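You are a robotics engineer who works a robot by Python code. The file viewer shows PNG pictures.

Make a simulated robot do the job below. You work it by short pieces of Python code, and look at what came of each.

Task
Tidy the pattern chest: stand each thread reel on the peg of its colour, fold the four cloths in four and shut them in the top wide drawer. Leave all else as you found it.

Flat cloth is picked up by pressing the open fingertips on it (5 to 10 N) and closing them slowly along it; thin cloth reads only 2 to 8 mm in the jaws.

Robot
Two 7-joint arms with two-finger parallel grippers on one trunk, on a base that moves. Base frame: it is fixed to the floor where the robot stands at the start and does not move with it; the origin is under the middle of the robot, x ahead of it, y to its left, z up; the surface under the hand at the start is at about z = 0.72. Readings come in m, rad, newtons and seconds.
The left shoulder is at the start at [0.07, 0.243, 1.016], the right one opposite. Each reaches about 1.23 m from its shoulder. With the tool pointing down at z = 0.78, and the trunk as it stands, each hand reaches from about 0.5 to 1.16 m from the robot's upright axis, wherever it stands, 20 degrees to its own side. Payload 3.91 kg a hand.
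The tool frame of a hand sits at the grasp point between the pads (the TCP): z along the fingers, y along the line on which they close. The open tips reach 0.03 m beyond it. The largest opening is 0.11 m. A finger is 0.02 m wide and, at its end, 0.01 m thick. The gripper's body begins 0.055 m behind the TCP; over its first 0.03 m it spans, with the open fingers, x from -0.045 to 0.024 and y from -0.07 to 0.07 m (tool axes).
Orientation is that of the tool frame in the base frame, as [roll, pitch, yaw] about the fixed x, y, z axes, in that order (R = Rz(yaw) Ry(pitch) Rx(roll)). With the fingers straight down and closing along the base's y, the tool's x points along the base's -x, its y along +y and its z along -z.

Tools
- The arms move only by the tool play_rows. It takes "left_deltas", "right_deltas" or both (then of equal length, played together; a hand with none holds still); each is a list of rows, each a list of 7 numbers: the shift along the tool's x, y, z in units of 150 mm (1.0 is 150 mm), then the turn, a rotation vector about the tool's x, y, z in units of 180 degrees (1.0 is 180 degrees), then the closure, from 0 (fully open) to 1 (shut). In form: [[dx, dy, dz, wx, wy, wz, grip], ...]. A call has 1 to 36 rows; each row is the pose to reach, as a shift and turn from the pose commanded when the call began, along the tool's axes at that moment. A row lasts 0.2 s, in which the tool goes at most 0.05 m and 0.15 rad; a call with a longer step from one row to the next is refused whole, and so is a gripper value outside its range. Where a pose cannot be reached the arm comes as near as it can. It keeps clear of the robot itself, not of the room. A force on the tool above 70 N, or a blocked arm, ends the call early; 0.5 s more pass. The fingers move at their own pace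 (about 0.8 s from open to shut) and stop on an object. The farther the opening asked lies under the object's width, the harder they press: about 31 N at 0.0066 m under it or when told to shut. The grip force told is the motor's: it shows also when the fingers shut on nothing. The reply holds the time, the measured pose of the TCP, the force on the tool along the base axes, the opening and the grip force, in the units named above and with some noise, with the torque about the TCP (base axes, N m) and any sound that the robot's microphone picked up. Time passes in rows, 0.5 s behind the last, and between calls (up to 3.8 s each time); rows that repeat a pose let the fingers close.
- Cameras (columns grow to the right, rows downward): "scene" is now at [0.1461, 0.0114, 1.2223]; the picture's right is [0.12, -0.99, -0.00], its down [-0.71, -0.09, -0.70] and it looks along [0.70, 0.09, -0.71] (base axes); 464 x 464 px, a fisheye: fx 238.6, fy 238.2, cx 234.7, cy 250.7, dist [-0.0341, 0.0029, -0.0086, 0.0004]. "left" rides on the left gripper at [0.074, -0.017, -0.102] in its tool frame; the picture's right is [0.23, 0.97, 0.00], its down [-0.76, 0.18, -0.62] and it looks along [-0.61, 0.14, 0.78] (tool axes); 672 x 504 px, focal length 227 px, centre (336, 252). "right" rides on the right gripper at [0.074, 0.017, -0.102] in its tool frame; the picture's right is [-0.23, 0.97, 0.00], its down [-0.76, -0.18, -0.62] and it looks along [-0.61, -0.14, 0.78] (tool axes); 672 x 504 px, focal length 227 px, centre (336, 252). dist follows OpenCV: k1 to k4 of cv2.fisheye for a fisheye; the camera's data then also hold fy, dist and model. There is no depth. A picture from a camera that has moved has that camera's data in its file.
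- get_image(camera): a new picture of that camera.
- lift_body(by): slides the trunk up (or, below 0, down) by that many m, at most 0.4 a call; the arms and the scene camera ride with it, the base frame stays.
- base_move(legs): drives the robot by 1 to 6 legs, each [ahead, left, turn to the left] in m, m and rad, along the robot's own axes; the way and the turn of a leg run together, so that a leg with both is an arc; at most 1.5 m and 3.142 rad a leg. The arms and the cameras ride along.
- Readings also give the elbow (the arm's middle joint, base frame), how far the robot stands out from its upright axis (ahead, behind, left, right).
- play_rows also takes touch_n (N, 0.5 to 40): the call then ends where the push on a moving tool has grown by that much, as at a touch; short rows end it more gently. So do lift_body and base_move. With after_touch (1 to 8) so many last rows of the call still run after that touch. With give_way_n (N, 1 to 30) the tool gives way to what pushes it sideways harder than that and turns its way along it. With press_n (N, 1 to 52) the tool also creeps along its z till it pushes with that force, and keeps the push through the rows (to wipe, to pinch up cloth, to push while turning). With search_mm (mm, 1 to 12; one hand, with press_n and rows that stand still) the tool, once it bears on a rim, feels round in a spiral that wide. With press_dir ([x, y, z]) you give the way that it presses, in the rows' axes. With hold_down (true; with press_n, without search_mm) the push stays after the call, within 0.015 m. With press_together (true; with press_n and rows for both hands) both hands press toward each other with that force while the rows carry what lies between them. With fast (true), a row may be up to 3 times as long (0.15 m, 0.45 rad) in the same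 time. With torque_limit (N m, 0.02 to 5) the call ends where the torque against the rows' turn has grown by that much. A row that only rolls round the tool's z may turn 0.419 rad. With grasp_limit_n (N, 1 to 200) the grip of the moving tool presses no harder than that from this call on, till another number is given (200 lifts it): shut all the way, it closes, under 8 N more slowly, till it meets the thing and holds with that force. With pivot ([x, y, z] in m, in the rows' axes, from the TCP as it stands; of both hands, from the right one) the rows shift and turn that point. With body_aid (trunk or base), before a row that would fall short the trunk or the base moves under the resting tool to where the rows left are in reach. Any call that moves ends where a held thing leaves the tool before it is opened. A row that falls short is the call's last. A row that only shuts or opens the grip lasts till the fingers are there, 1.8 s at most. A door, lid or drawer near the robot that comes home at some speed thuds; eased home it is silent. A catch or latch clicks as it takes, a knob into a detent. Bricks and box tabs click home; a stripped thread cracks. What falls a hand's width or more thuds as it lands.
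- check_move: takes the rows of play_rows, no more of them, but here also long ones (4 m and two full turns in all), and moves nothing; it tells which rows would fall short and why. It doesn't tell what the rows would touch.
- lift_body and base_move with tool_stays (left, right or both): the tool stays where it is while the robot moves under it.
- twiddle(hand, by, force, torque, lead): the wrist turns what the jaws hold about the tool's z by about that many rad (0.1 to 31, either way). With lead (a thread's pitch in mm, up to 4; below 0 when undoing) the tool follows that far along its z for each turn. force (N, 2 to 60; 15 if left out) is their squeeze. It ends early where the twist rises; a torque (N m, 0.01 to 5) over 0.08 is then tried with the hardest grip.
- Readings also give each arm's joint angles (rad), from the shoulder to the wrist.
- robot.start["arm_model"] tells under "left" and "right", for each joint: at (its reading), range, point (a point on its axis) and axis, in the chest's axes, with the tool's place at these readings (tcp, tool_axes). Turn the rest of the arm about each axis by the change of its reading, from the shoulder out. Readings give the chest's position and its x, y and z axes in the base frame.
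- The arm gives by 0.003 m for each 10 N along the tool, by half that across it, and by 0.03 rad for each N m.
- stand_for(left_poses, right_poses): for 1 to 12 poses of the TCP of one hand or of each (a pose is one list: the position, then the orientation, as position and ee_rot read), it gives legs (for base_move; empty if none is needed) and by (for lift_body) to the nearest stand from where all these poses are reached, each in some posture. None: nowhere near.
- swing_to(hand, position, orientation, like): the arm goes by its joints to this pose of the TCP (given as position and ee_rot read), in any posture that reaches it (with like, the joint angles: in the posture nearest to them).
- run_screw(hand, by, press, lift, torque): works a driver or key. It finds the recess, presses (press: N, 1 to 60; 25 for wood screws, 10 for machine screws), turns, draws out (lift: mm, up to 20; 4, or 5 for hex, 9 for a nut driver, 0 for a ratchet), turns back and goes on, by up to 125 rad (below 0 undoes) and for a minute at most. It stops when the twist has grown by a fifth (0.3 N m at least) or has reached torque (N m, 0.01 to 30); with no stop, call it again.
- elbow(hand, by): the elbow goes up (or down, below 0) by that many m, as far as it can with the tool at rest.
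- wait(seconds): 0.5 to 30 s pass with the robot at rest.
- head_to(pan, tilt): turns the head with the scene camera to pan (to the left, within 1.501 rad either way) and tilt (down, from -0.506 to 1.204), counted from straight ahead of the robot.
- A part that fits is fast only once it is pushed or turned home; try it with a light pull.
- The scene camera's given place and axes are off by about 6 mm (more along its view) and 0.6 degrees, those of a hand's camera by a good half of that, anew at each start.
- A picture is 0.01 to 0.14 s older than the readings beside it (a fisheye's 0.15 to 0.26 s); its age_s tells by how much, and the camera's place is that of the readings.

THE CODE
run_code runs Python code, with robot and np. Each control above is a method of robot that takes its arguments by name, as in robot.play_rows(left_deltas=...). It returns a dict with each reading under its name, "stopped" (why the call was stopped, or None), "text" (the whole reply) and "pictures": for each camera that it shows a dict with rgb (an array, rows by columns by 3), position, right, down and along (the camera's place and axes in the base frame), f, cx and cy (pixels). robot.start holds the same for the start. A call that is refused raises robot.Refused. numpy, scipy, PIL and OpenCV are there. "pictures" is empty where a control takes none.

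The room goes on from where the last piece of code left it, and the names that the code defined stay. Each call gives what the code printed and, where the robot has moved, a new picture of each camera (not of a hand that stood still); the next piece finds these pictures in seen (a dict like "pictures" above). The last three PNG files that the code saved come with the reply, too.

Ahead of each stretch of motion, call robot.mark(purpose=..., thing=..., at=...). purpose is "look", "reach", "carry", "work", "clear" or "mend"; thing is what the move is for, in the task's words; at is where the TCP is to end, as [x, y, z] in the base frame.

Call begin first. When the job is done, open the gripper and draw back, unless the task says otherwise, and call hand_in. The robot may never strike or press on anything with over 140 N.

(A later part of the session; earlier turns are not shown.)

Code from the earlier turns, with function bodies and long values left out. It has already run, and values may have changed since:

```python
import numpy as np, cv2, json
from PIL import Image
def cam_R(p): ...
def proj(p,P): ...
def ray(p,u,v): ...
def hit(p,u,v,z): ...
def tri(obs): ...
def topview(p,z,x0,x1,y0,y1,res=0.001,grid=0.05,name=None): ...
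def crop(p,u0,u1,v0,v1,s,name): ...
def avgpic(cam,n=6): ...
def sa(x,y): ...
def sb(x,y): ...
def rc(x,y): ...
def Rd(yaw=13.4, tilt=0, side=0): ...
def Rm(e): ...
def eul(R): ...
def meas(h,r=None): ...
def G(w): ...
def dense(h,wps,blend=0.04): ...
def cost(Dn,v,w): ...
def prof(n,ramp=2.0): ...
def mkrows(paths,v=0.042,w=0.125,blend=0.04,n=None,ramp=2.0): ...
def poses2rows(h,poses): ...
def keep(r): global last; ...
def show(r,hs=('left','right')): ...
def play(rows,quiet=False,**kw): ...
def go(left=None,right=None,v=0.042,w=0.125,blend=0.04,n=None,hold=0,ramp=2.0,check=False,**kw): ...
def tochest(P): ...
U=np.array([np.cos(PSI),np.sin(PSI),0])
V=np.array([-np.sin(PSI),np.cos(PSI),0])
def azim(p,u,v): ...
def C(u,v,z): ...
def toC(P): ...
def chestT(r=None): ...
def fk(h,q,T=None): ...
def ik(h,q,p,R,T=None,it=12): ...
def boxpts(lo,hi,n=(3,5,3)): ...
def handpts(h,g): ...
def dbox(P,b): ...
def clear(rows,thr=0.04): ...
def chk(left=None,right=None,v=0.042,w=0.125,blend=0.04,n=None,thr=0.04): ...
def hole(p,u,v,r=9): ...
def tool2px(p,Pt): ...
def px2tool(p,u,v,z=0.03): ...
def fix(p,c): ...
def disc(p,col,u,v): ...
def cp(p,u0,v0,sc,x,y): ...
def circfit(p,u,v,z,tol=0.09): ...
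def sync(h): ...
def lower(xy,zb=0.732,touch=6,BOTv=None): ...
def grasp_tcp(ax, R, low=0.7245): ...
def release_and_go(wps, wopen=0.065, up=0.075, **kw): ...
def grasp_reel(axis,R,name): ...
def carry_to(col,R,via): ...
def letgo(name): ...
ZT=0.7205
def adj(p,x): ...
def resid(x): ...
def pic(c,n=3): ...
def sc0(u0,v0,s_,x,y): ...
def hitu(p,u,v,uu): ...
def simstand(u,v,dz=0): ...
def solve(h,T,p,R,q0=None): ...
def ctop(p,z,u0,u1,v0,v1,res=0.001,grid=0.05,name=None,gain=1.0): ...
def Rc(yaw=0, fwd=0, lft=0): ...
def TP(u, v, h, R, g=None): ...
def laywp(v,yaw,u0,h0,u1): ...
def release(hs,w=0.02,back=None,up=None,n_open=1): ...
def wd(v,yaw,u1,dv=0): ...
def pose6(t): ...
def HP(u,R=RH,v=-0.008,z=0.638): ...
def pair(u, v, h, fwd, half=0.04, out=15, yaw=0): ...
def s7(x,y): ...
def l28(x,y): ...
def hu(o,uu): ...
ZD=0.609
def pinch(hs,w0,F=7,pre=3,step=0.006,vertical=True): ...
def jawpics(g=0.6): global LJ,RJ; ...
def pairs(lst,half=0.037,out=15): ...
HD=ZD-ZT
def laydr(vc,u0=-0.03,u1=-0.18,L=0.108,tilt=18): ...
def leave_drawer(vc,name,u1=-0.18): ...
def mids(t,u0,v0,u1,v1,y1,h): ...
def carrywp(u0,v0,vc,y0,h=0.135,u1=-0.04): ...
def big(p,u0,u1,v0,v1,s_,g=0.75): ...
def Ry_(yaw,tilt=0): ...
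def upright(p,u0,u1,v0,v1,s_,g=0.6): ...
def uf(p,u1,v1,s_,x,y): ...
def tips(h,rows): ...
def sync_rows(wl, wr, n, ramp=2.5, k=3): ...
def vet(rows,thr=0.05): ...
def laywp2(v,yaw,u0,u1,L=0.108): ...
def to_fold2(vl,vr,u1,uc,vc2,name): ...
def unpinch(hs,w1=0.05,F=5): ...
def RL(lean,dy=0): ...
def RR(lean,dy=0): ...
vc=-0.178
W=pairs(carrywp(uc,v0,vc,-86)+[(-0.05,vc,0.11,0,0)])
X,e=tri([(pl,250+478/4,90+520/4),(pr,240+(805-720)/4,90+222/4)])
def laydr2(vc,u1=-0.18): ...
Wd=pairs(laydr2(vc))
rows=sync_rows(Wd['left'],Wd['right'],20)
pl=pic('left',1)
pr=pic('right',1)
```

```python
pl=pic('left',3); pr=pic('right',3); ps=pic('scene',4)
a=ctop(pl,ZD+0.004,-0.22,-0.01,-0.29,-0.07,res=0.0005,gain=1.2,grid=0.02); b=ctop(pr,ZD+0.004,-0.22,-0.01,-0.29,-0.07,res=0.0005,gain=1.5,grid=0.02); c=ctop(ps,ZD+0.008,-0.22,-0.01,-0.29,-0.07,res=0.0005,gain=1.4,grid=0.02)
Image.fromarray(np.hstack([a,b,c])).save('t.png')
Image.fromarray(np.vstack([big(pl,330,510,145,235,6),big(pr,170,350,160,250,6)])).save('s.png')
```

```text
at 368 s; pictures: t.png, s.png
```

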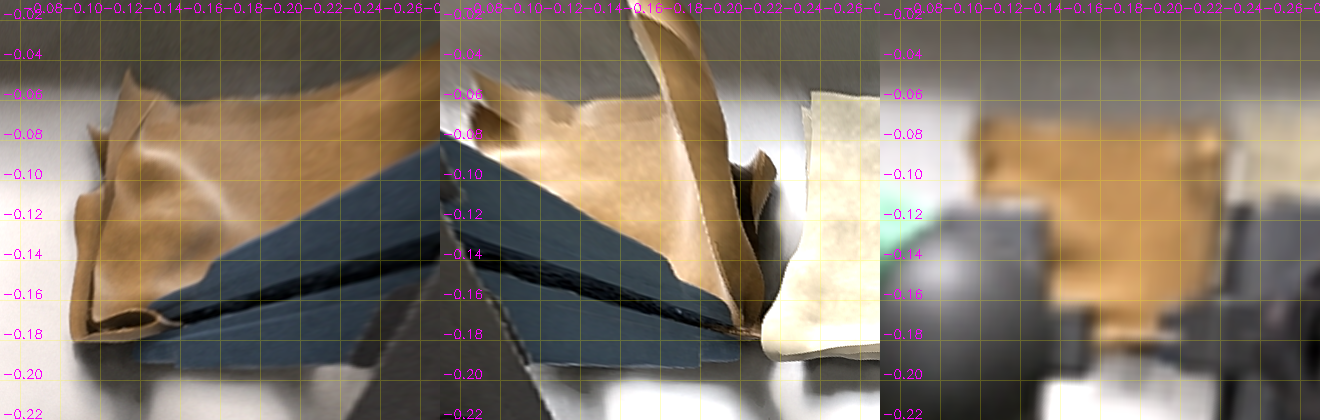

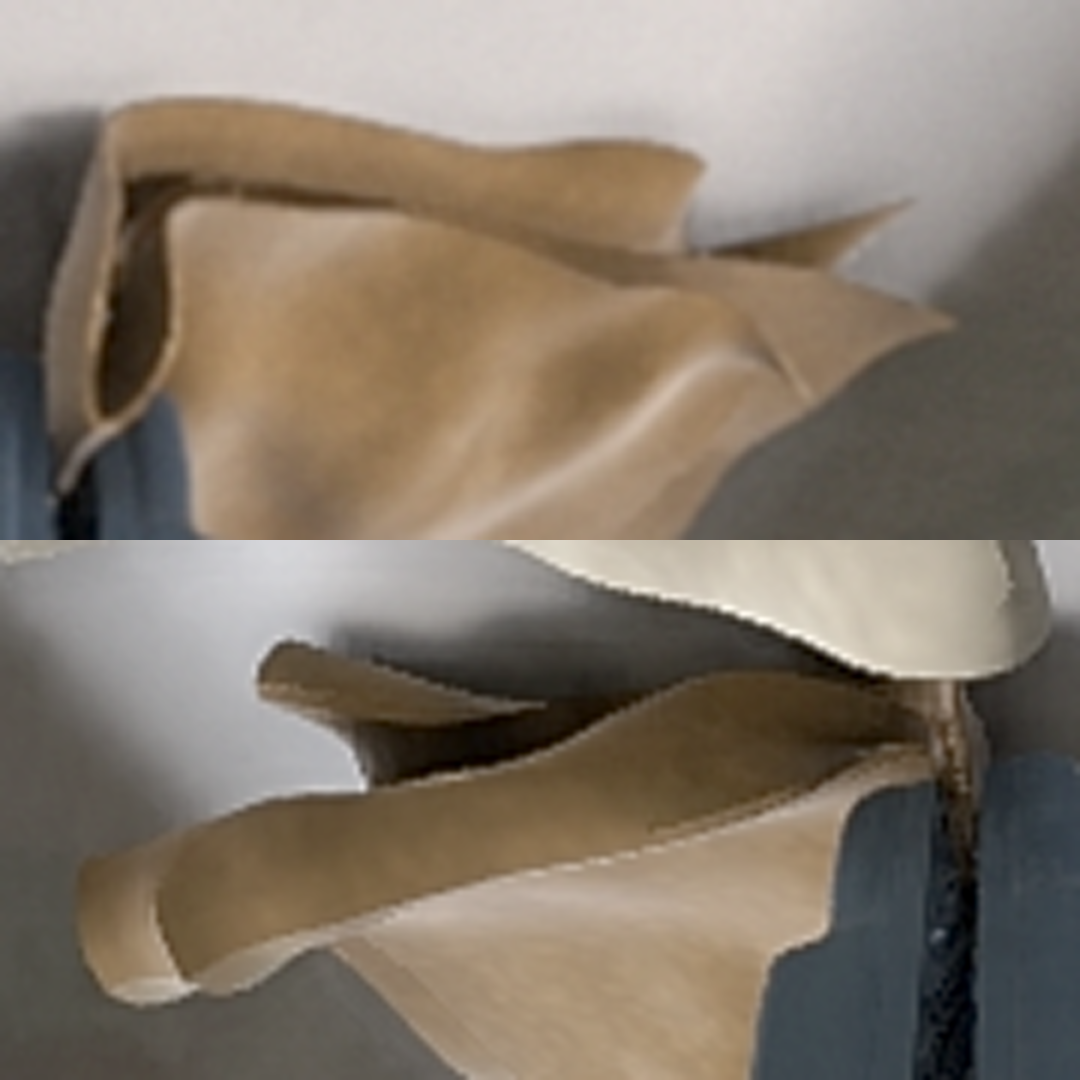

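```python
for h in('left','right'): sync(h)
Wd=pairs([(-0.15,vc,HD+0.05,26,0),(-0.095,vc,HD+0.10,38,0),(-0.05,vc,HD+0.128,46,0)])
rows=sync_rows(Wd['left'],Wd['right'],11); vet(rows,0.03)
```

```text
every row is in reach
   left end q [ 1.06  0.39 -1.92  2.1   0.03 -1.4   0.34] elbow [0.33  0.364 1.001]
   right end q [ 0.36  1.04 -1.16  2.29 -0.03 -0.94 -0.2 ] elbow [ 0.274 -0.787  0.981]
  close: {('left', 'body', 'dfront'): (0.015, 0), ('left', 'body', 'dinner'): (0.014, 0), ('left', 'fing', 'dfloor'): (0.009, 0), ('right', 'body', 'dfront'): (0.017, 0), ('right', 'body', 'dinner'): (0.016, 0), ('right', 'fing', 'dfloor'): (0.01, 0)}
  tip spacing [0.074 0.074 0.074 0.074 0.074 0.074 0.074 0.074 0.074 0.074 0.074]
at 368 s; pictures: scene
```

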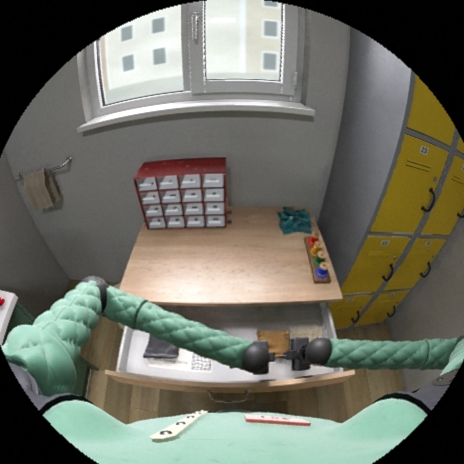

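```python
robot.mark(purpose="mend",thing="brown cloth",at=Wd['left'][-1][0].round(4).tolist())
r=play(rows)
pl=pic('left',1); pr=pic('right',1); ps=pic('scene',3)
Image.fromarray(np.hstack([big(pl,210,430,90,260,3.2),big(pr,230,450,90,260,3.2)])).save('t.png')
```

```text
t 370.8 stopped: None
  left [ 0.4711 -0.1402  0.7564] err [ 1.1 -0.2 -0.7] rot err [ 0.26  0.21 -0.05] F [0.7, 0.4, 0.7] open 0.0029 gf 30.9
  right [ 0.4908 -0.2264  0.7564] err [ 0.1  0.7 -0.7] rot err [-0.08  0.06 -0.01] F [-0.1, -0.3, -0.4] open 0.003 gf 31.0
  > left joints allow a turn about the tool's z of: [4.189, -4.014]
  > right joints allow a turn about the tool's z of: [4.189, -3.665]
  > stops so far: 1, the hardest at 94 N
at 371 s; pictures: scene, right, left, t.png
```

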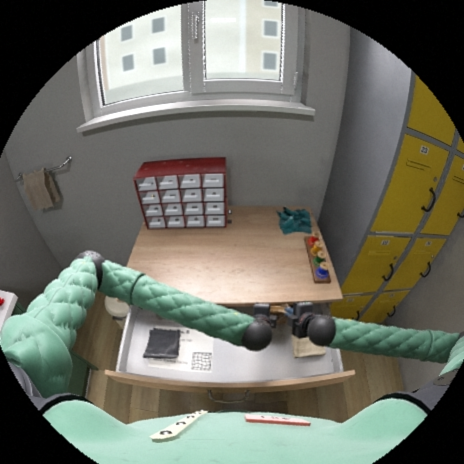

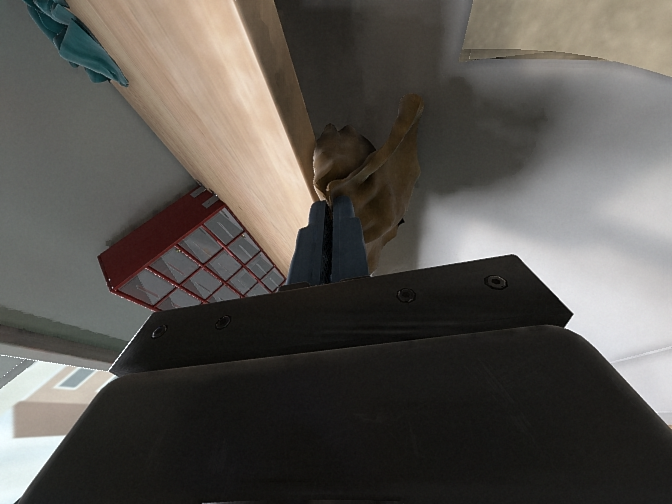

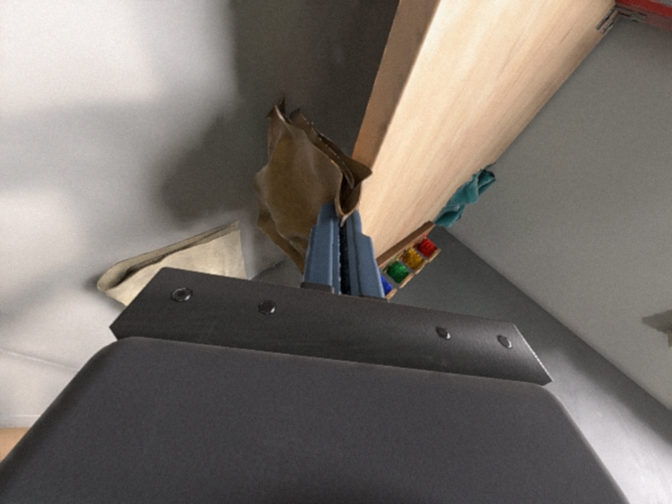

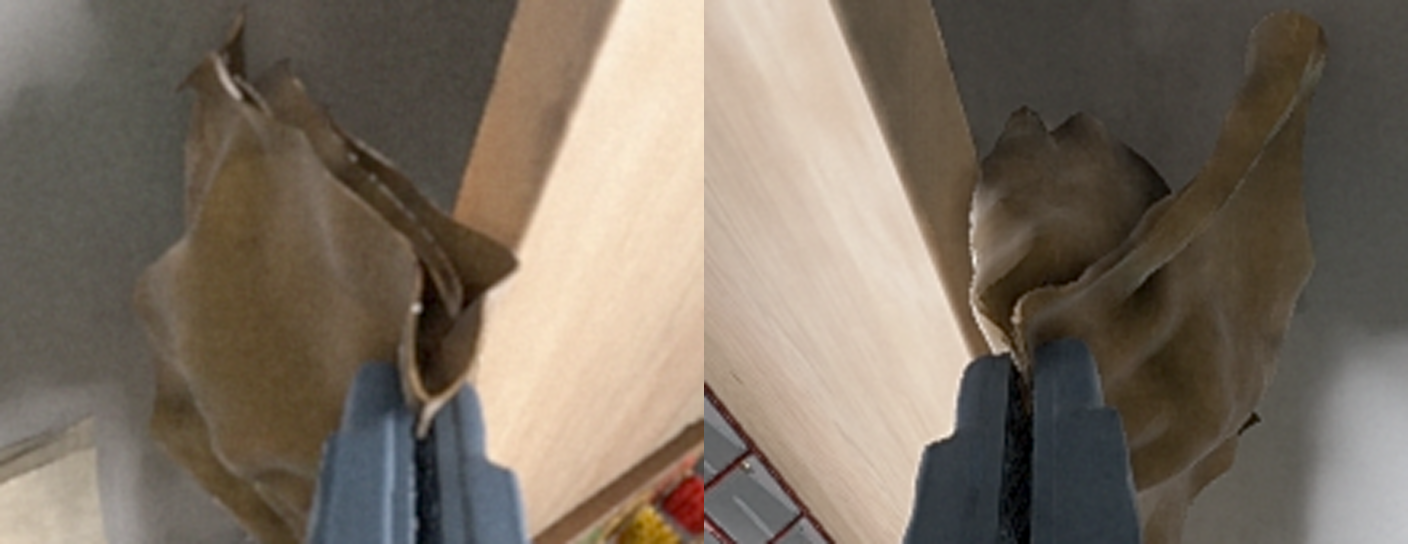

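```python
Wd=pairs([(-0.05,vc,HD+0.110,48,0),(-0.085,vc,HD+0.097,47,0),(-0.118,vc,HD+0.076,40,0)])
rows=sync_rows(Wd['left'],Wd['right'],8,ramp=1.5); vet(rows,0.03)
robot.mark(purpose="carry",thing="brown cloth",at=pair(-0.183,vc,HD+0.013,18,0.037,15,0)['left'][0].round(4).tolist())
r=play(rows)
pl=pic('left',2); pr=pic('right',2)
Image.fromarray(np.hstack([big(pl,250,450,90,260,3.5),big(pr,220,420,90,260,3.5)])).save('t.png')
```

```text
every row is in reach
   left end q [ 0.97  0.38 -1.96  2.1   0.02 -1.41  0.38] elbow [0.309 0.352 0.96 ]
   right end q [ 0.26  1.05 -1.2   2.29 -0.07 -0.94 -0.17] elbow [ 0.246 -0.796  0.973]
  close: {}
  tip spacing [0.074 0.074 0.074 0.074 0.074 0.074 0.074 0.074]
t 373.3 stopped: None
  left [ 0.4064 -0.1551  0.7071] err [ 0.4  0.2 -0.1] rot err [-0.27  0.19 -0.05] F [0.7, 0.1, 0.3] open 0.0029 gf 31.2
  right [ 0.4263 -0.2424  0.707 ] err [-0.4 -0.  -0.2] rot err [-0.17  0.03 -0.08] F [0.3, 0.0, -0.2] open 0.003 gf 31.0
  > left joints allow a turn about the tool's z of: [4.189, -4.014]
  > right joints allow a turn about the tool's z of: [4.363, -3.665]
  > stops so far: 1, the hardest at 94 N
at 373 s; pictures: scene, right, left, t.png
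```

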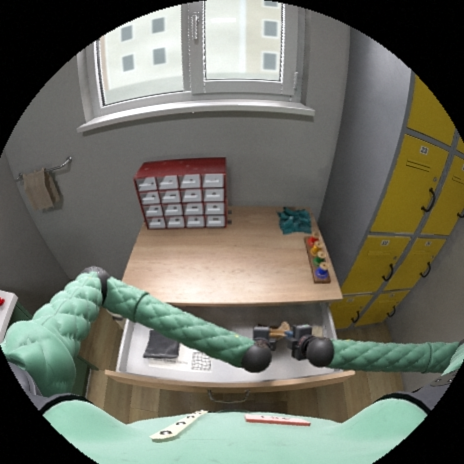

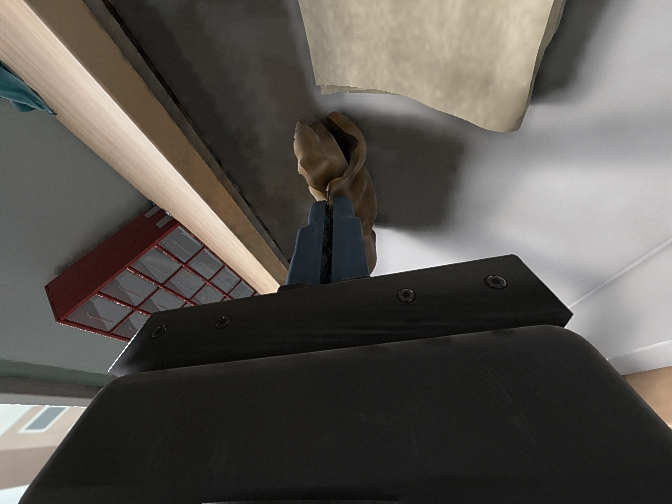

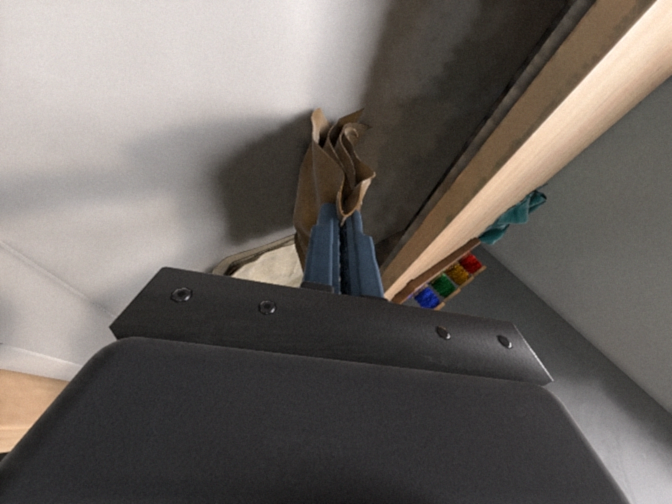

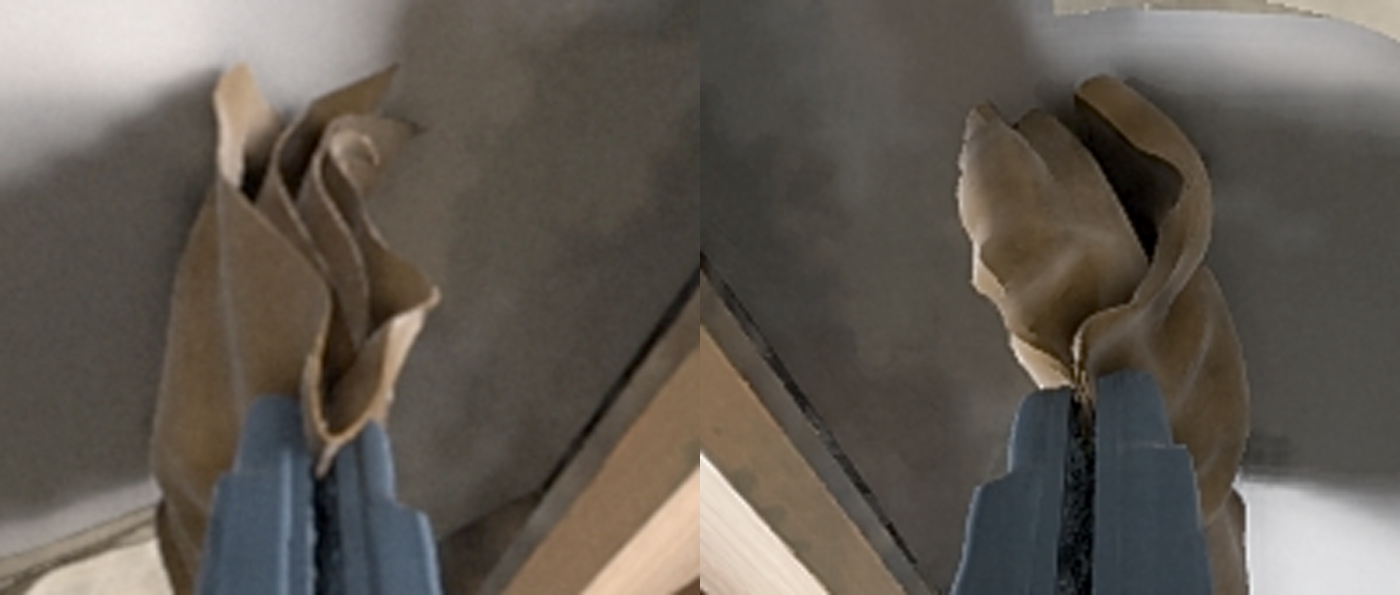

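```python
Wd=pairs([(-0.148,vc,HD+0.052,32,0),(-0.17,vc,HD+0.027,23,0),(-0.181,vc,HD+0.014,18,0)])
rows=sync_rows(Wd['left'],Wd['right'],8,ramp=1.5); vet(rows,0.02)
r=play(rows)
pl=pic('left',3); pr=pic('right',3); ps=pic('scene',4)
a=ctop(pl,ZD+0.004,-0.22,-0.01,-0.29,-0.07,res=0.0005,gain=1.2,grid=0.02); b=ctop(pr,ZD+0.004,-0.22,-0.01,-0.29,-0.07,res=0.0005,gain=1.5,grid=0.02); c=ctop(ps,ZD+0.008,-0.22,-0.01,-0.29,-0.07,res=0.0005,gain=1.4,grid=0.02)
Image.fromarray(np.hstack([a,b,c])).save('t.png')
Image.fromarray(np.vstack([big(pl,330,510,145,235,6),big(pr,170,350,160,250,6)])).save('s.png')
```

```text
every row is in reach
   left end q [ 0.92  0.39 -1.93  2.06  0.35 -1.24  0.35] elbow [0.291 0.354 0.941]
   right end q [ 0.33  1.04 -1.29  2.24  0.35 -0.99 -0.28] elbow [ 0.264 -0.789  0.975]
  close: {('left', 'body', 'dfront'): (0.014, 7), ('left', 'body', 'dinner'): (0.013, 7), ('left', 'fing', 'dfloor'): (0.008, 7), ('right', 'body', 'dfront'): (0.014, 7), ('right', 'body', 'dinner'): (0.013, 7), ('right', 'fing', 'dfloor'): (0.008, 7)}
  tip spacing [0.074 0.074 0.074 0.074 0.074 0.074 0.074 0.074]
t 375.2 stopped: None
  left [ 0.3546 -0.1675  0.6505] err [ 0.5  0.1 -0.1] rot err [ 0.12  0.24 -0.  ] F [0.5, -0.1, 0.6] open 0.0029 gf 31.5
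  right [ 0.3749 -0.2545  0.6511] err [0.1 0.2 0.5] rot err [-0.42 -0.14 -0.04] F [0.3, 0.2, 1.4] open 0.0032 gf 31.0
  > left joints allow a turn about the tool's z of: [4.189, -4.014]
  > right joints allow a turn about the tool's z of: [4.538, -3.491]
  > stops so far: 1, the hardest at 94 N
at 375 s; pictures: scene, right, left, t.png, s.png
```

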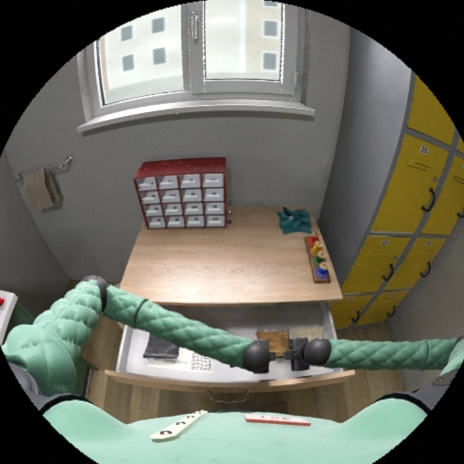

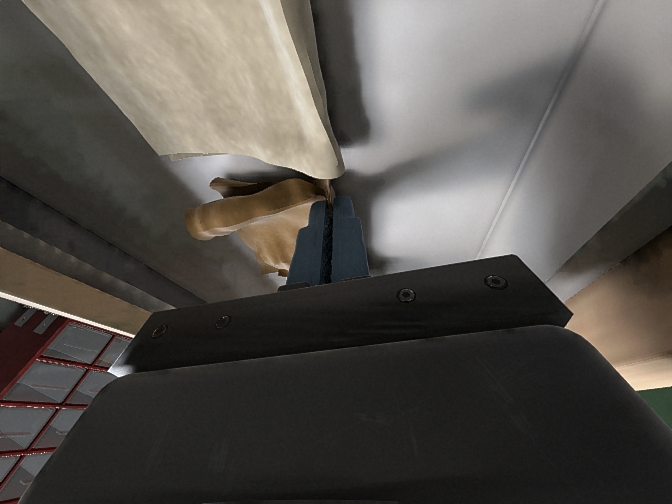

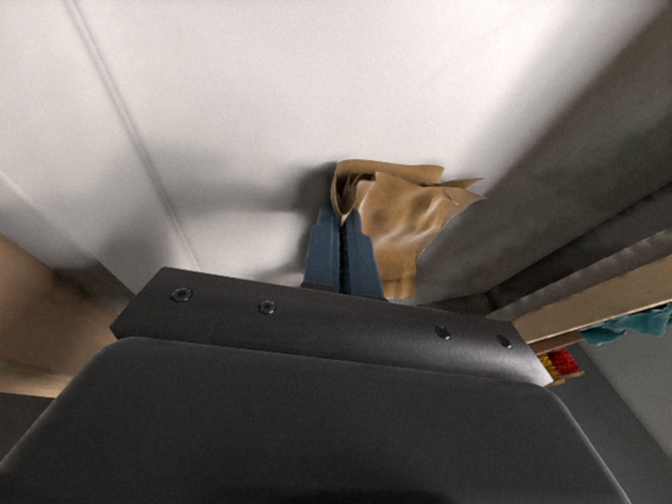

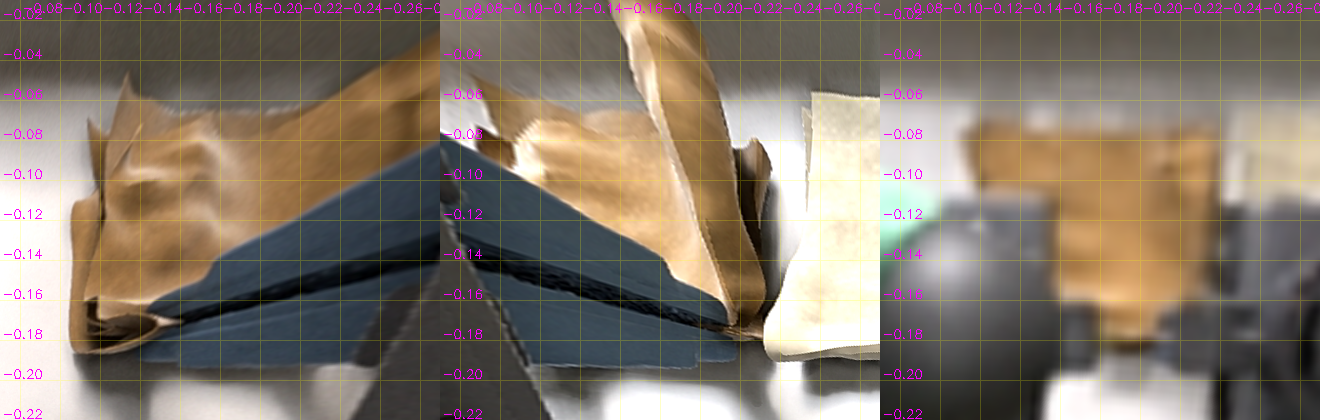

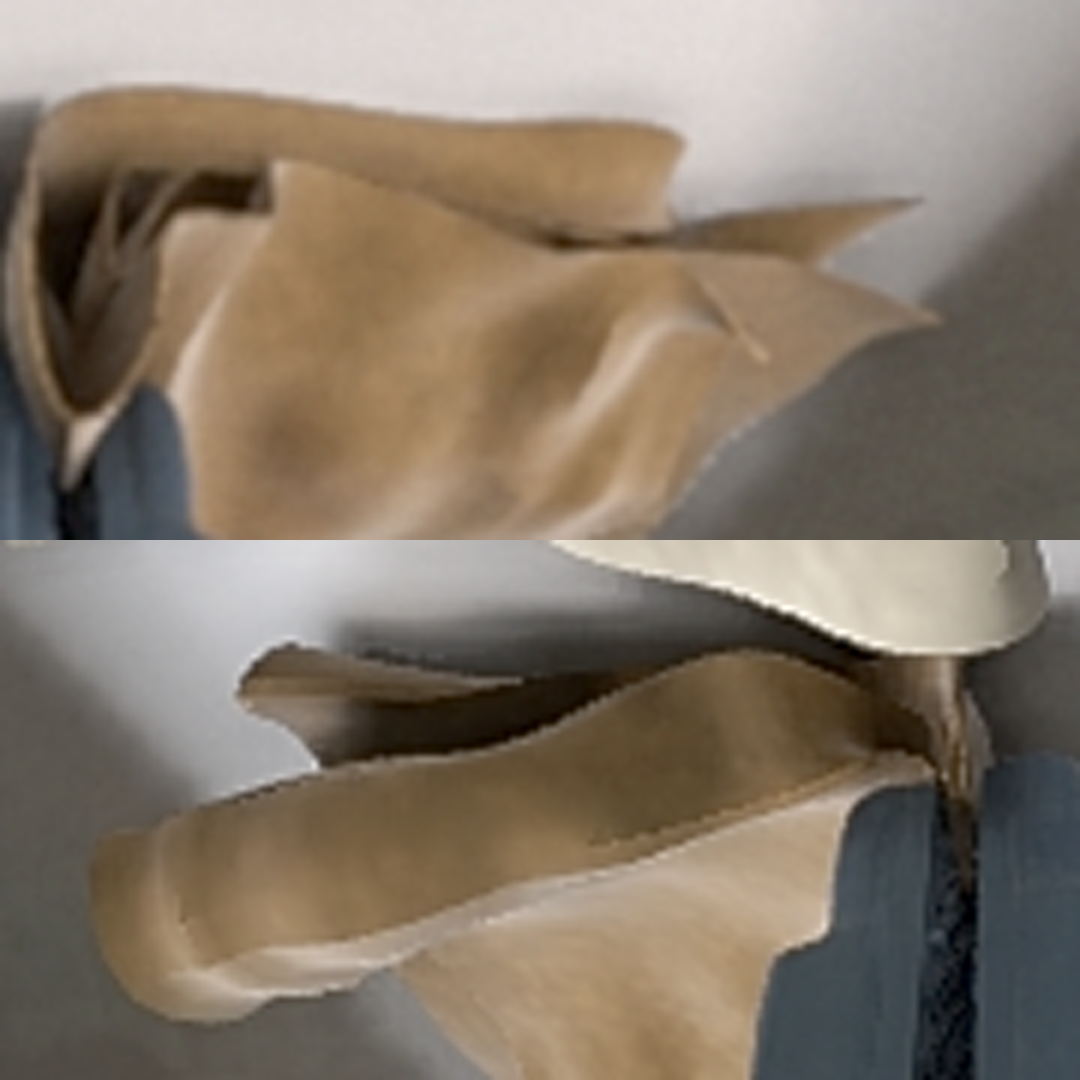

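```python
r=leave_drawer(vc,"brown cloth")
pl=pic('left',3); pr=pic('right',3); ps=pic('scene',4)
a=ctop(pl,ZD+0.005,-0.24,-0.02,-0.29,-0.05,res=0.0004,gain=1.2,grid=0.02); b=ctop(pr,ZD+0.005,-0.24,-0.02,-0.29,-0.05,res=0.0004,gain=1.5,grid=0.02)
Image.fromarray(np.hstack([a,b])).save('t.png')
```

```text
left end q [ 1.03  0.42 -1.82  2.18  0.76 -1.32  0.3 ] elbow [0.319 0.375 0.995]
   right end q [ 0.49  1.09 -1.25  2.38  0.76 -1.23 -0.33] elbow [ 0.298 -0.797  1.019]
  close: {('left', 'body', 'dfront'): (0.013, 0), ('left', 'fing', 'dfloor'): (0.012, 0), ('right', 'body', 'dfront'): (0.013, 0), ('right', 'fing', 'dfloor'): (0.012, 0)}
t 382.6 stopped: None
  left [ 0.3484 -0.1575  0.7496] err [-0.5 -0.4 -0.1] rot err [-0.09 -0.21 -0.03] F [-0.1, -0.1, 0.4] open 0.0435 gf 0.0
  right [ 0.3751 -0.267   0.7485] err [ 0.1 -0.5 -1.2] rot err [-0.    0.09  0.27] F [-0.4, -0.4, 0.0] open 0.0438 gf 0.0
  > left joints allow a turn about the tool's z of: [4.189, -3.84]
  > right joints allow a turn about the tool's z of: [4.538, -3.316]
  > stops so far: 1, the hardest at 94 N
at 383 s; pictures: scene, right, left, t.png
```

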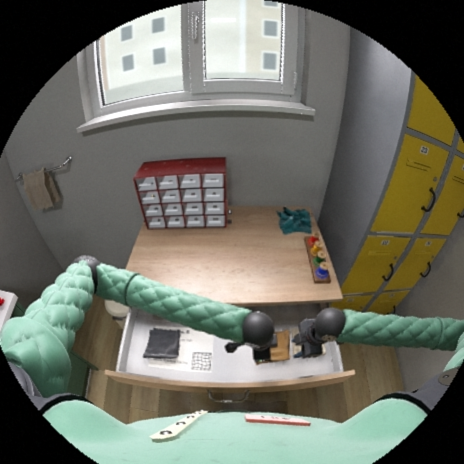

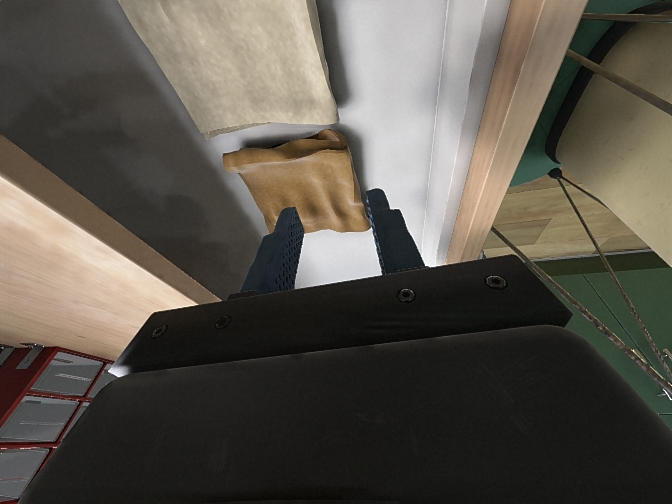

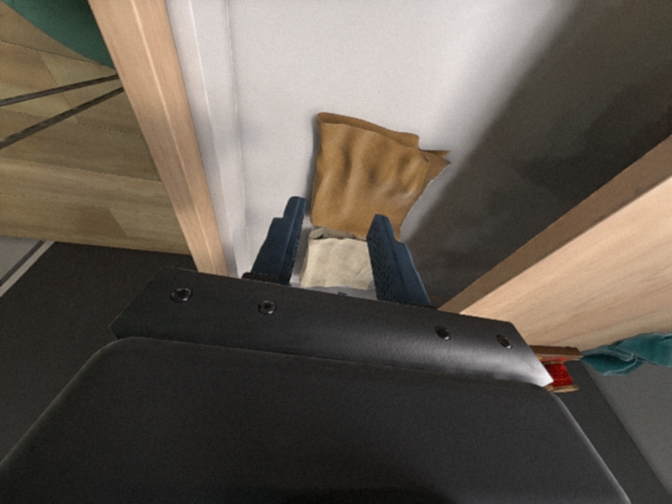

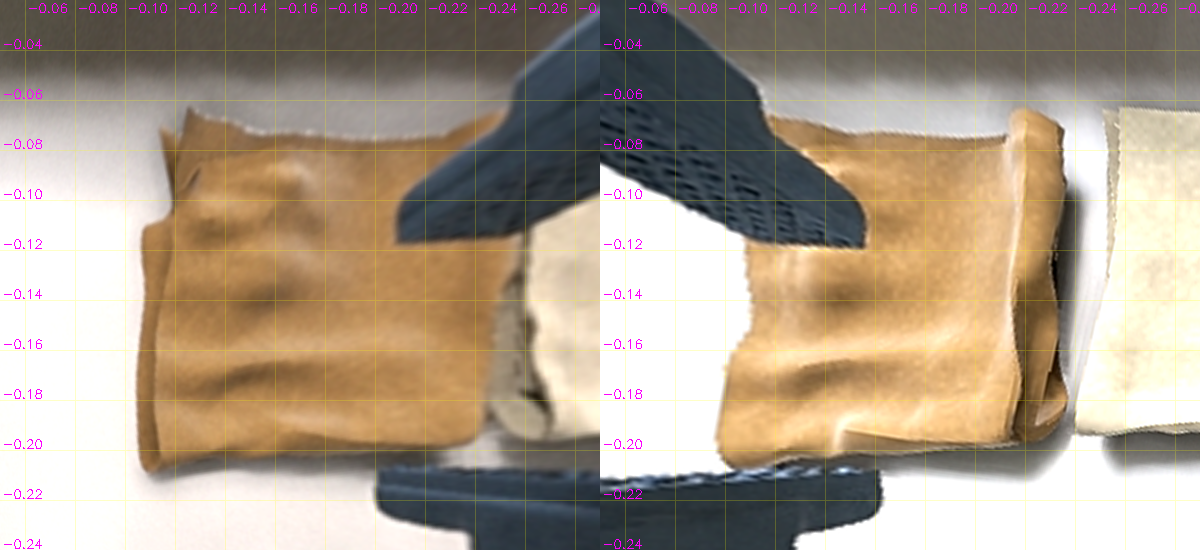

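```python
ps=pic('scene',8)
ctop(ps,ZT+0.005,0.25,0.62,-0.52,-0.15,res=0.0005,gain=2.0,name='t.png')
for h in('left','right'): sync(h)
for yaw,tl in[(-45,0),(-45,10),(-45,15),(-45,20)]:
    R=Ry_(yaw,tl); print(yaw,tl,'z in chest',[round(R[:,2]@U,2),round(R[:,2]@V,2)],'y',[round(R[:,1]@U,2),round(R[:,1]@V,2),round(R[2,1],2)])
    chk(left=[TP(-0.1,-0.12,0.12,Rc(-80,0,-5)),TP(0.372,-0.287,0.10,R),TP(0.372,-0.287,0.005,R)],thr=0.03)
```

```text
-45 0 z in chest [np.float64(0.0), np.float64(0.0)] y [np.float64(0.71), np.float64(0.71), np.float64(0.0)]
20 rows: left hand would fall short: row 17, 18, 19, 20 (row 17: joint 2 at its end (1 is at the shoulder); short by 0.012 m and 0.017 rad; the last pose is in reach with the trunk moved by -0.2 m; with body_aid the robot looks for a place from which the rows are in reach)
   left end q [ 1.22 -0.4  -1.56  0.03  1.42 -1.26 -0.36] elbow [ 0.441 -0.04   1.098]
  close: {('left', 'body', 'pegs'): (0.026, 19), ('left', 'fing', 'chest'): (0.005, 19)}
-45 10 z in chest [np.float64(0.12), np.float64(-0.12)] y [np.float64(0.71), np.float64(0.71), np.float64(0.0)]
20 rows: left hand would fall short: row 20 (row 20: joint 2 at its end (1 is at the shoulder); short by 0.009 m and 0.0 rad; the last pose is in reach with the trunk moved by -0.05 m; with body_aid the robot looks for a place from which the rows are in reach)
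   left end q [ 1.2  -0.36 -1.43  0.23  1.26 -1.12 -0.18] elbow [ 0.443 -0.019  1.089]
  close: {('left', 'fing', 'chest'): (0.003, 19)}
-45 15 z in chest [np.float64(0.18), np.float64(-0.18)] y [np.float64(0.71), np.float64(0.71), np.float64(0.0)]
20 rows: every row is in reach
   left end q [ 1.18 -0.25 -1.43  0.44  1.21 -1.07 -0.07] elbow [0.445 0.037 1.07 ]
  close: {('left', 'fing', 'chest'): (0.002, 19)}
-45 20 z in chest [np.float64(0.24), np.float64(-0.24)] y [np.float64(0.71), np.float64(0.71), np.float64(0.0)]
20 rows: every row is in reach
   left end q [ 1.15 -0.18 -1.42  0.59  1.16 -1.    0.  ] elbow [0.442 0.078 1.055]
  close: {('left', 'fing', 'chest'): (0.001, 19)}
at 383 s; pictures: scene, t.png
```

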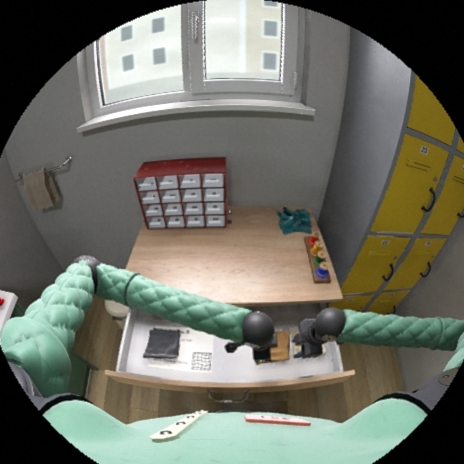

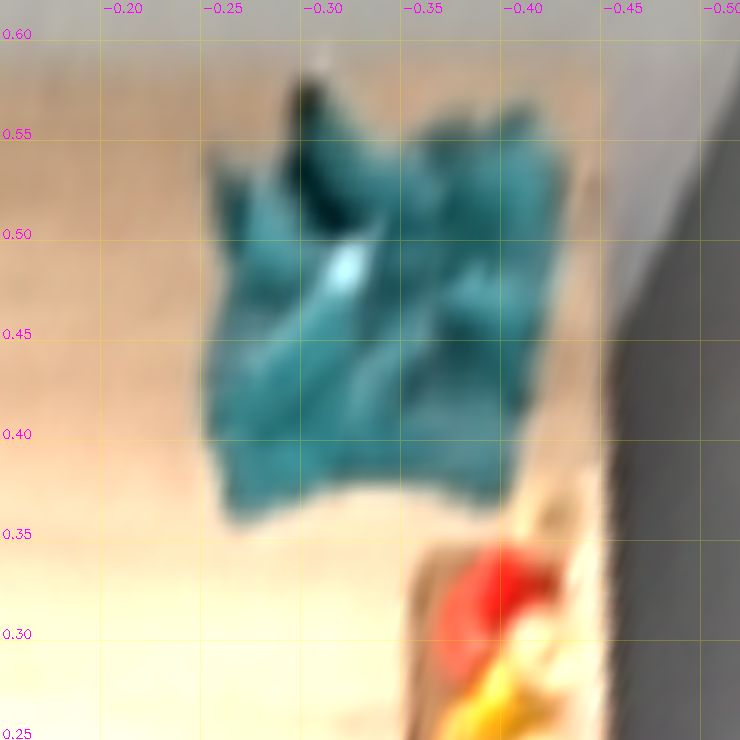

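```python
RT=Ry_(-45,20)
WL=[TP(-0.15,-0.112,0.09,Rc(-88,6,-11)),TP(0.15,-0.17,0.13,Ry_(-62,16)),TP(0.372,-0.282,0.065,RT,G(0.03))]
chk(left=WL,thr=0.04,blend=0.06)
```

```text
18 rows: every row is in reach
   left end q [ 1.21 -0.11 -1.43  0.74  1.17 -1.08  0.08] elbow [0.451 0.116 1.078]
  close: {}
at 383 s; pictures: scene
```

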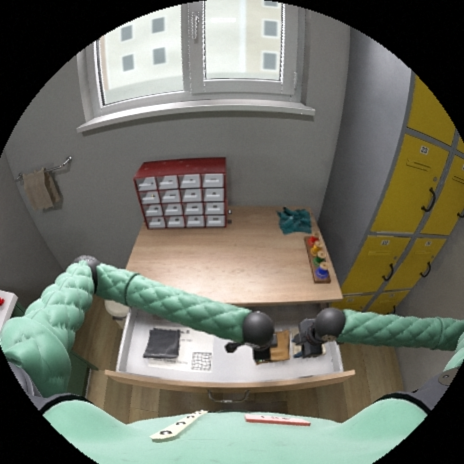

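```python
robot.mark(purpose="reach",thing="teal cloth",at=TP(0.378,-0.292,0.005,RT)[0].round(4).tolist())
r=go(left=WL,blend=0.06)
pl=pic('left',4)
ctop(pl,ZT+0.003,0.28,0.60,-0.48,-0.18,res=0.0004,gain=1.4,grid=0.02,name='t.png')
Image.fromarray(big(pl,230,470,130,330,4.5,0.6)).save('s.png')
```

```text
t 387.3 stopped: None
  left [ 0.927  -0.1762  0.8127] err [ 0.5  0.5 -1. ] rot err [ 0.08  0.29 -0.15] F [-0.1, 0.3, 0.2] open 0.0298 gf 0.2
  > left joints allow a turn about the tool's z of: [3.142, -2.967]
  > stops so far: 1, the hardest at 94 N
at 387 s; pictures: scene, left, t.png, s.png
```

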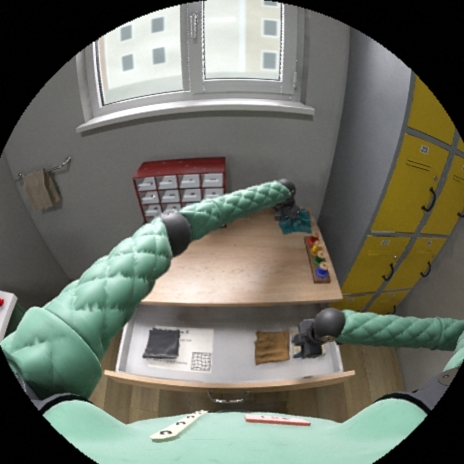

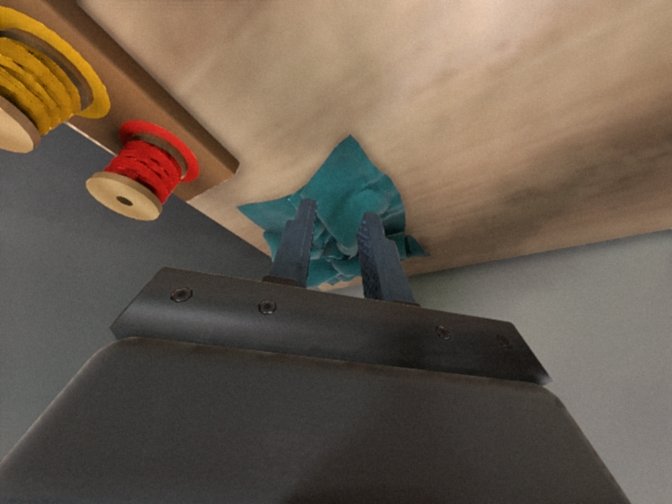

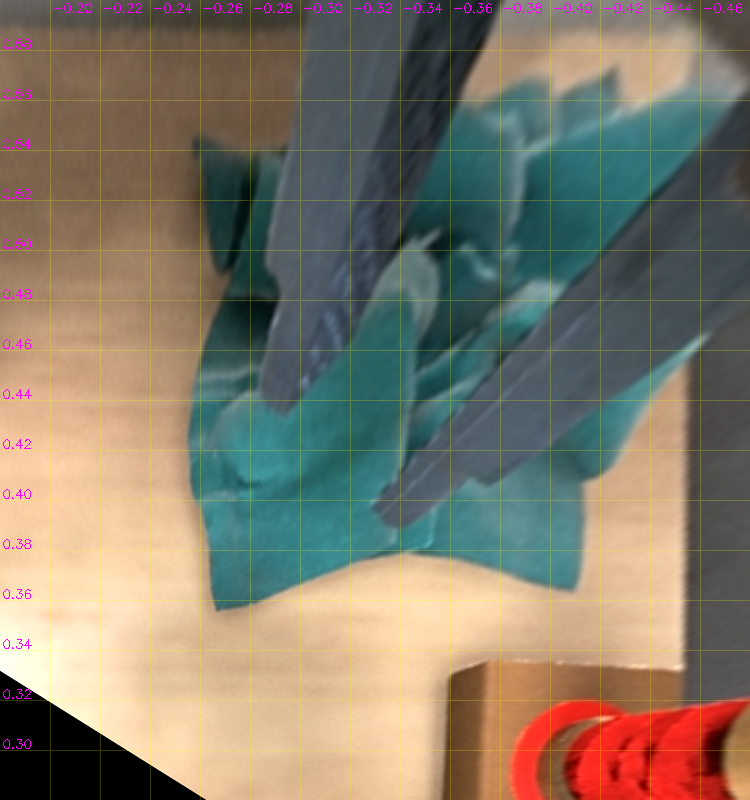

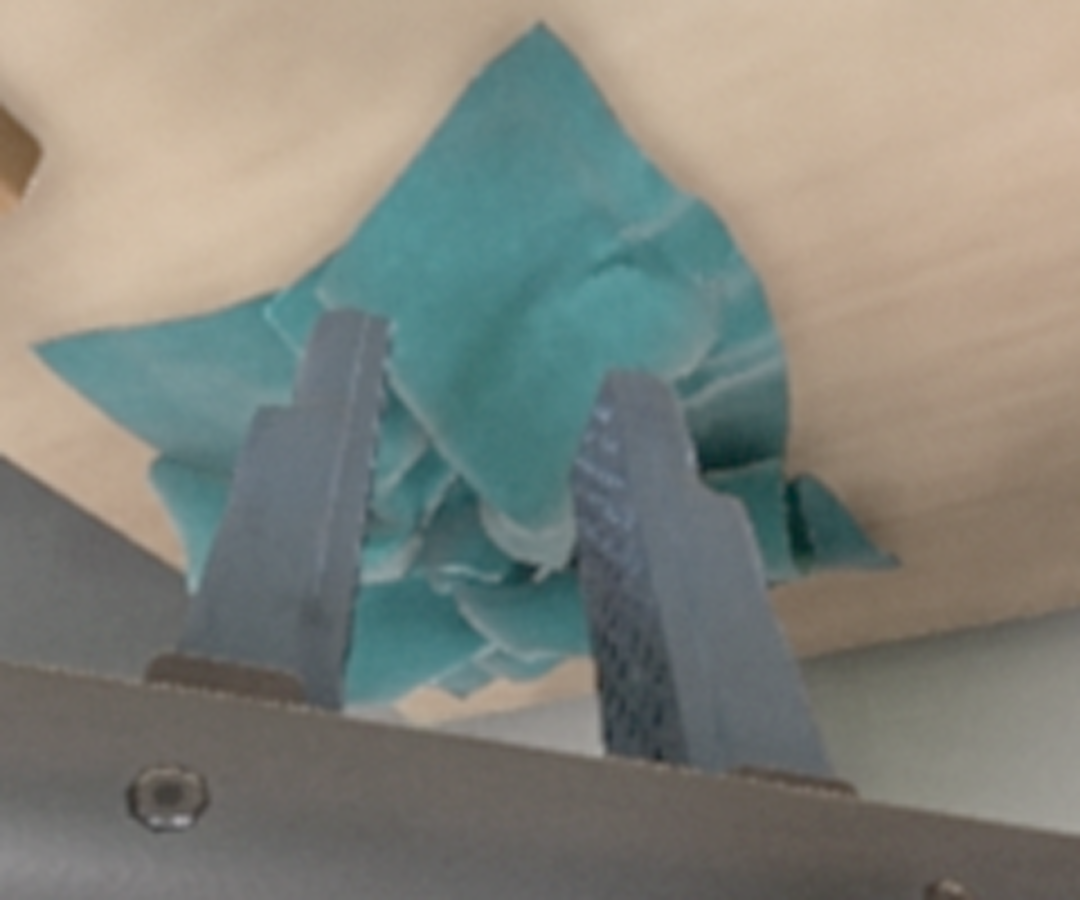

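```python
sync('left'); RT=Ry_(-33,20)
WL=[TP(0.388,-0.286,0.010,RT,G(0.028))]
chk(left=WL,v=0.02,thr=0.03)
r=go(left=WL,v=0.02)
r=pinch(['left'],0.028,F=7,step=0.005)
pl=pic('left',2); Image.fromarray(big(pl,250,450,120,290,5,0.6)).save('s.png')
```

```text
5 rows: every row is in reach
   left end q [ 1.17 -0.21 -1.44  0.55  1.11 -1.    0.23] elbow [0.448 0.061 1.063]
  close: {('left', 'fing', 'chest'): (0.006, 4)}
t 388.7 stopped: None
  left [ 0.9426 -0.1783  0.7582] err [ 0.5  0.6 -0.5] rot err [-0.08  0.03 -0.06] F [0.4, 0.1, 0.5] open 0.0298 gf 0.1
  > left joints allow a turn about the tool's z of: [3.142, -2.793]
  > stops so far: 1, the hardest at 94 N
t 396.3 stopped: None
  left [ 0.9423 -0.1796  0.7527] err [0. 0. 0.] rot err [-0.02  0.01  0.31] F [0.6, -0.1, 6.9] open 0.0024 gf 5.3
  > left joints allow a turn about the tool's z of: [3.142, -2.793]
  > stops so far: 1, the hardest at 94 N
at 396 s; pictures: scene, left, s.png
```

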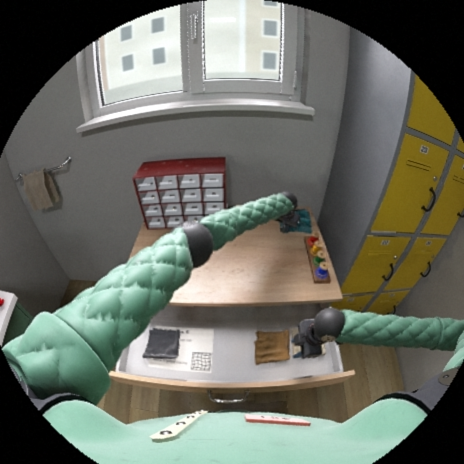

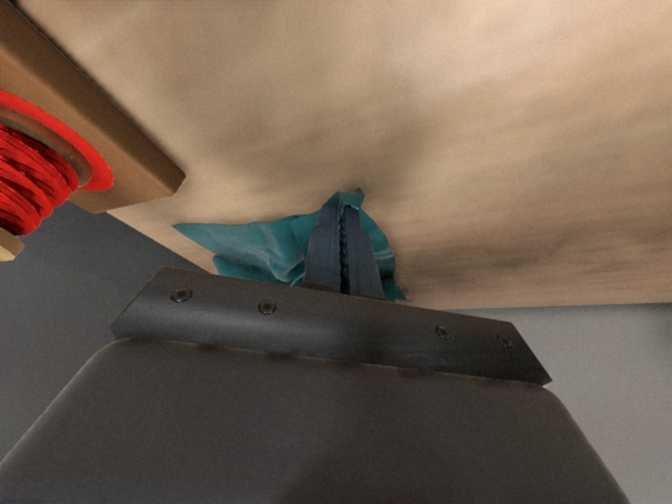

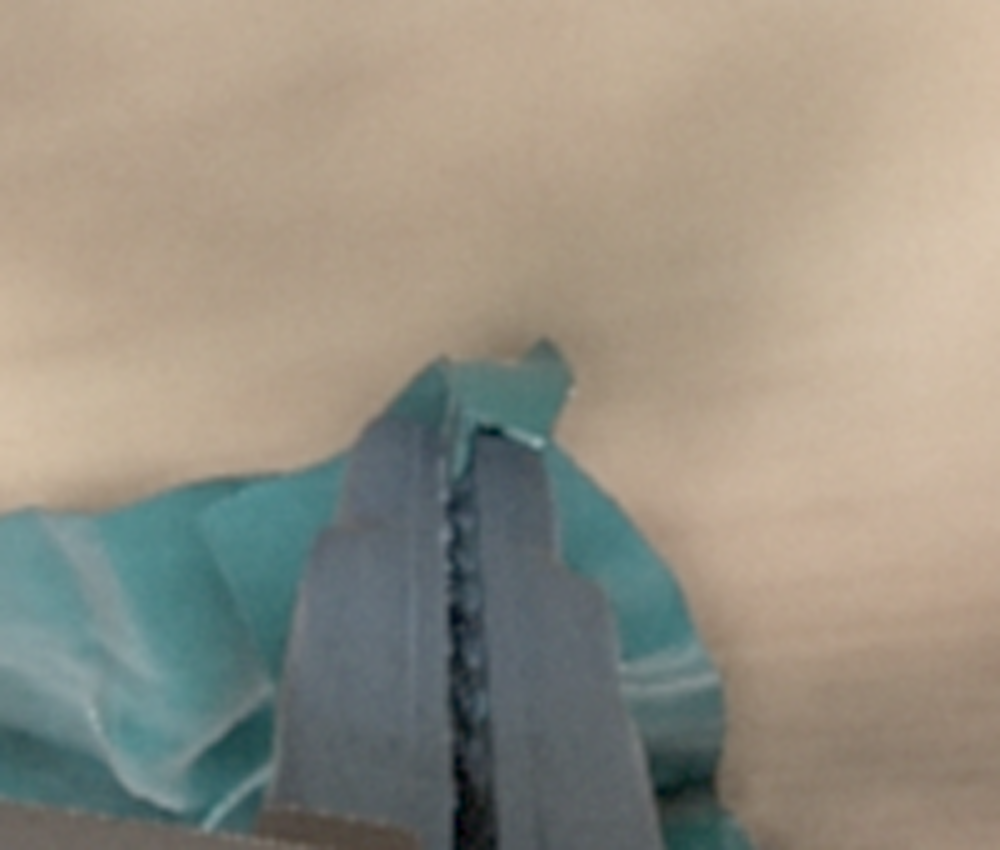

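```python
for h in('left','right'): sync(h)
WL=[TP(0.378,-0.235,0.028,Ry_(-36,19)),TP(0.345,-0.13,0.032,Ry_(-42,17)),TP(0.28,-0.05,0.03,Ry_(-45,15)),TP(0.215,-0.01,0.025,Ry_(-45,15))]
WR=[TP(-0.175,-0.235,0.05,Rc(87,6,10)),TP(-0.08,-0.26,0.11,Ry_(75,12)),TP(0.09,-0.275,0.12,Ry_(56,14)),TP(0.22,-0.27,0.09,Ry_(45,15),G(0.03))]
rows=sync_rows(WL,WR,22); vet(rows,0.04)
```

```text
every row is in reach
   left end q [ 1.09  0.51 -1.46  1.57  1.08 -1.19  0.3 ] elbow [0.315 0.418 1.04 ]
   right end q [ 0.85  0.77 -1.    1.68  1.09 -1.39 -0.04] elbow [ 0.449 -0.65   1.003]
  close: {('left', 'fing', 'chest'): (0.003, 0)}
  tip spacing [0.58  0.574 0.561 0.547 0.529 0.506 0.483 0.46  0.438 0.415 0.393 0.37
 0.349 0.33  0.313 0.299 0.287 0.277 0.271 0.268 0.268 0.268]
at 396 s; pictures: scene
```

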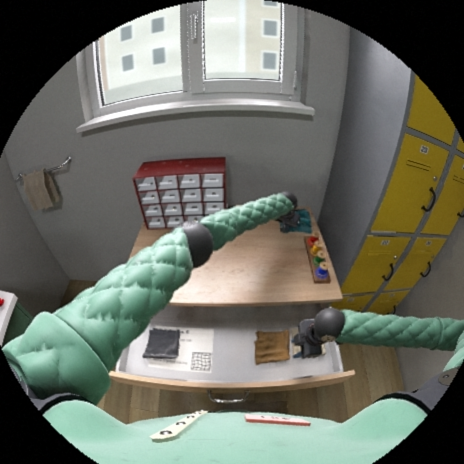

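```python
robot.mark(purpose="carry",thing="teal cloth",at=WL[-1][0].round(4).tolist())
r=play(rows)
pr=pic('right',3); ps=pic('scene',4)
a=ctop(pr,ZT+0.003,0.15,0.56,-0.40,0.05,res=0.0007,gain=1.5); b=ctop(ps,ZT+0.003,0.15,0.56,-0.40,0.05,res=0.0007,gain=1.8)
Image.fromarray(np.hstack([a,b])).save('t.png')
```

```text
t 401.8 stopped: None
  left [0.713  0.0518 0.7701] err [ 0.1  1.6 -4.4] rot err [-0.08 -0.17  0.  ] F [0.4, 0.4, 0.6] open 0.0024 gf 5.2
  right [ 0.7808 -0.2138  0.8382] err [ 0.3 -1.5 -1.3] rot err [ 0.2  -0.02 -0.07] F [-0.2, -0.3, -0.2] open 0.0298 gf 0.0
  > left joints allow a turn about the tool's z of: [3.491, -3.491]
  > right joints allow a turn about the tool's z of: [4.014, -2.967]
  > stops so far: 1, the hardest at 94 N
at 402 s; pictures: scene, right, left, t.png
```

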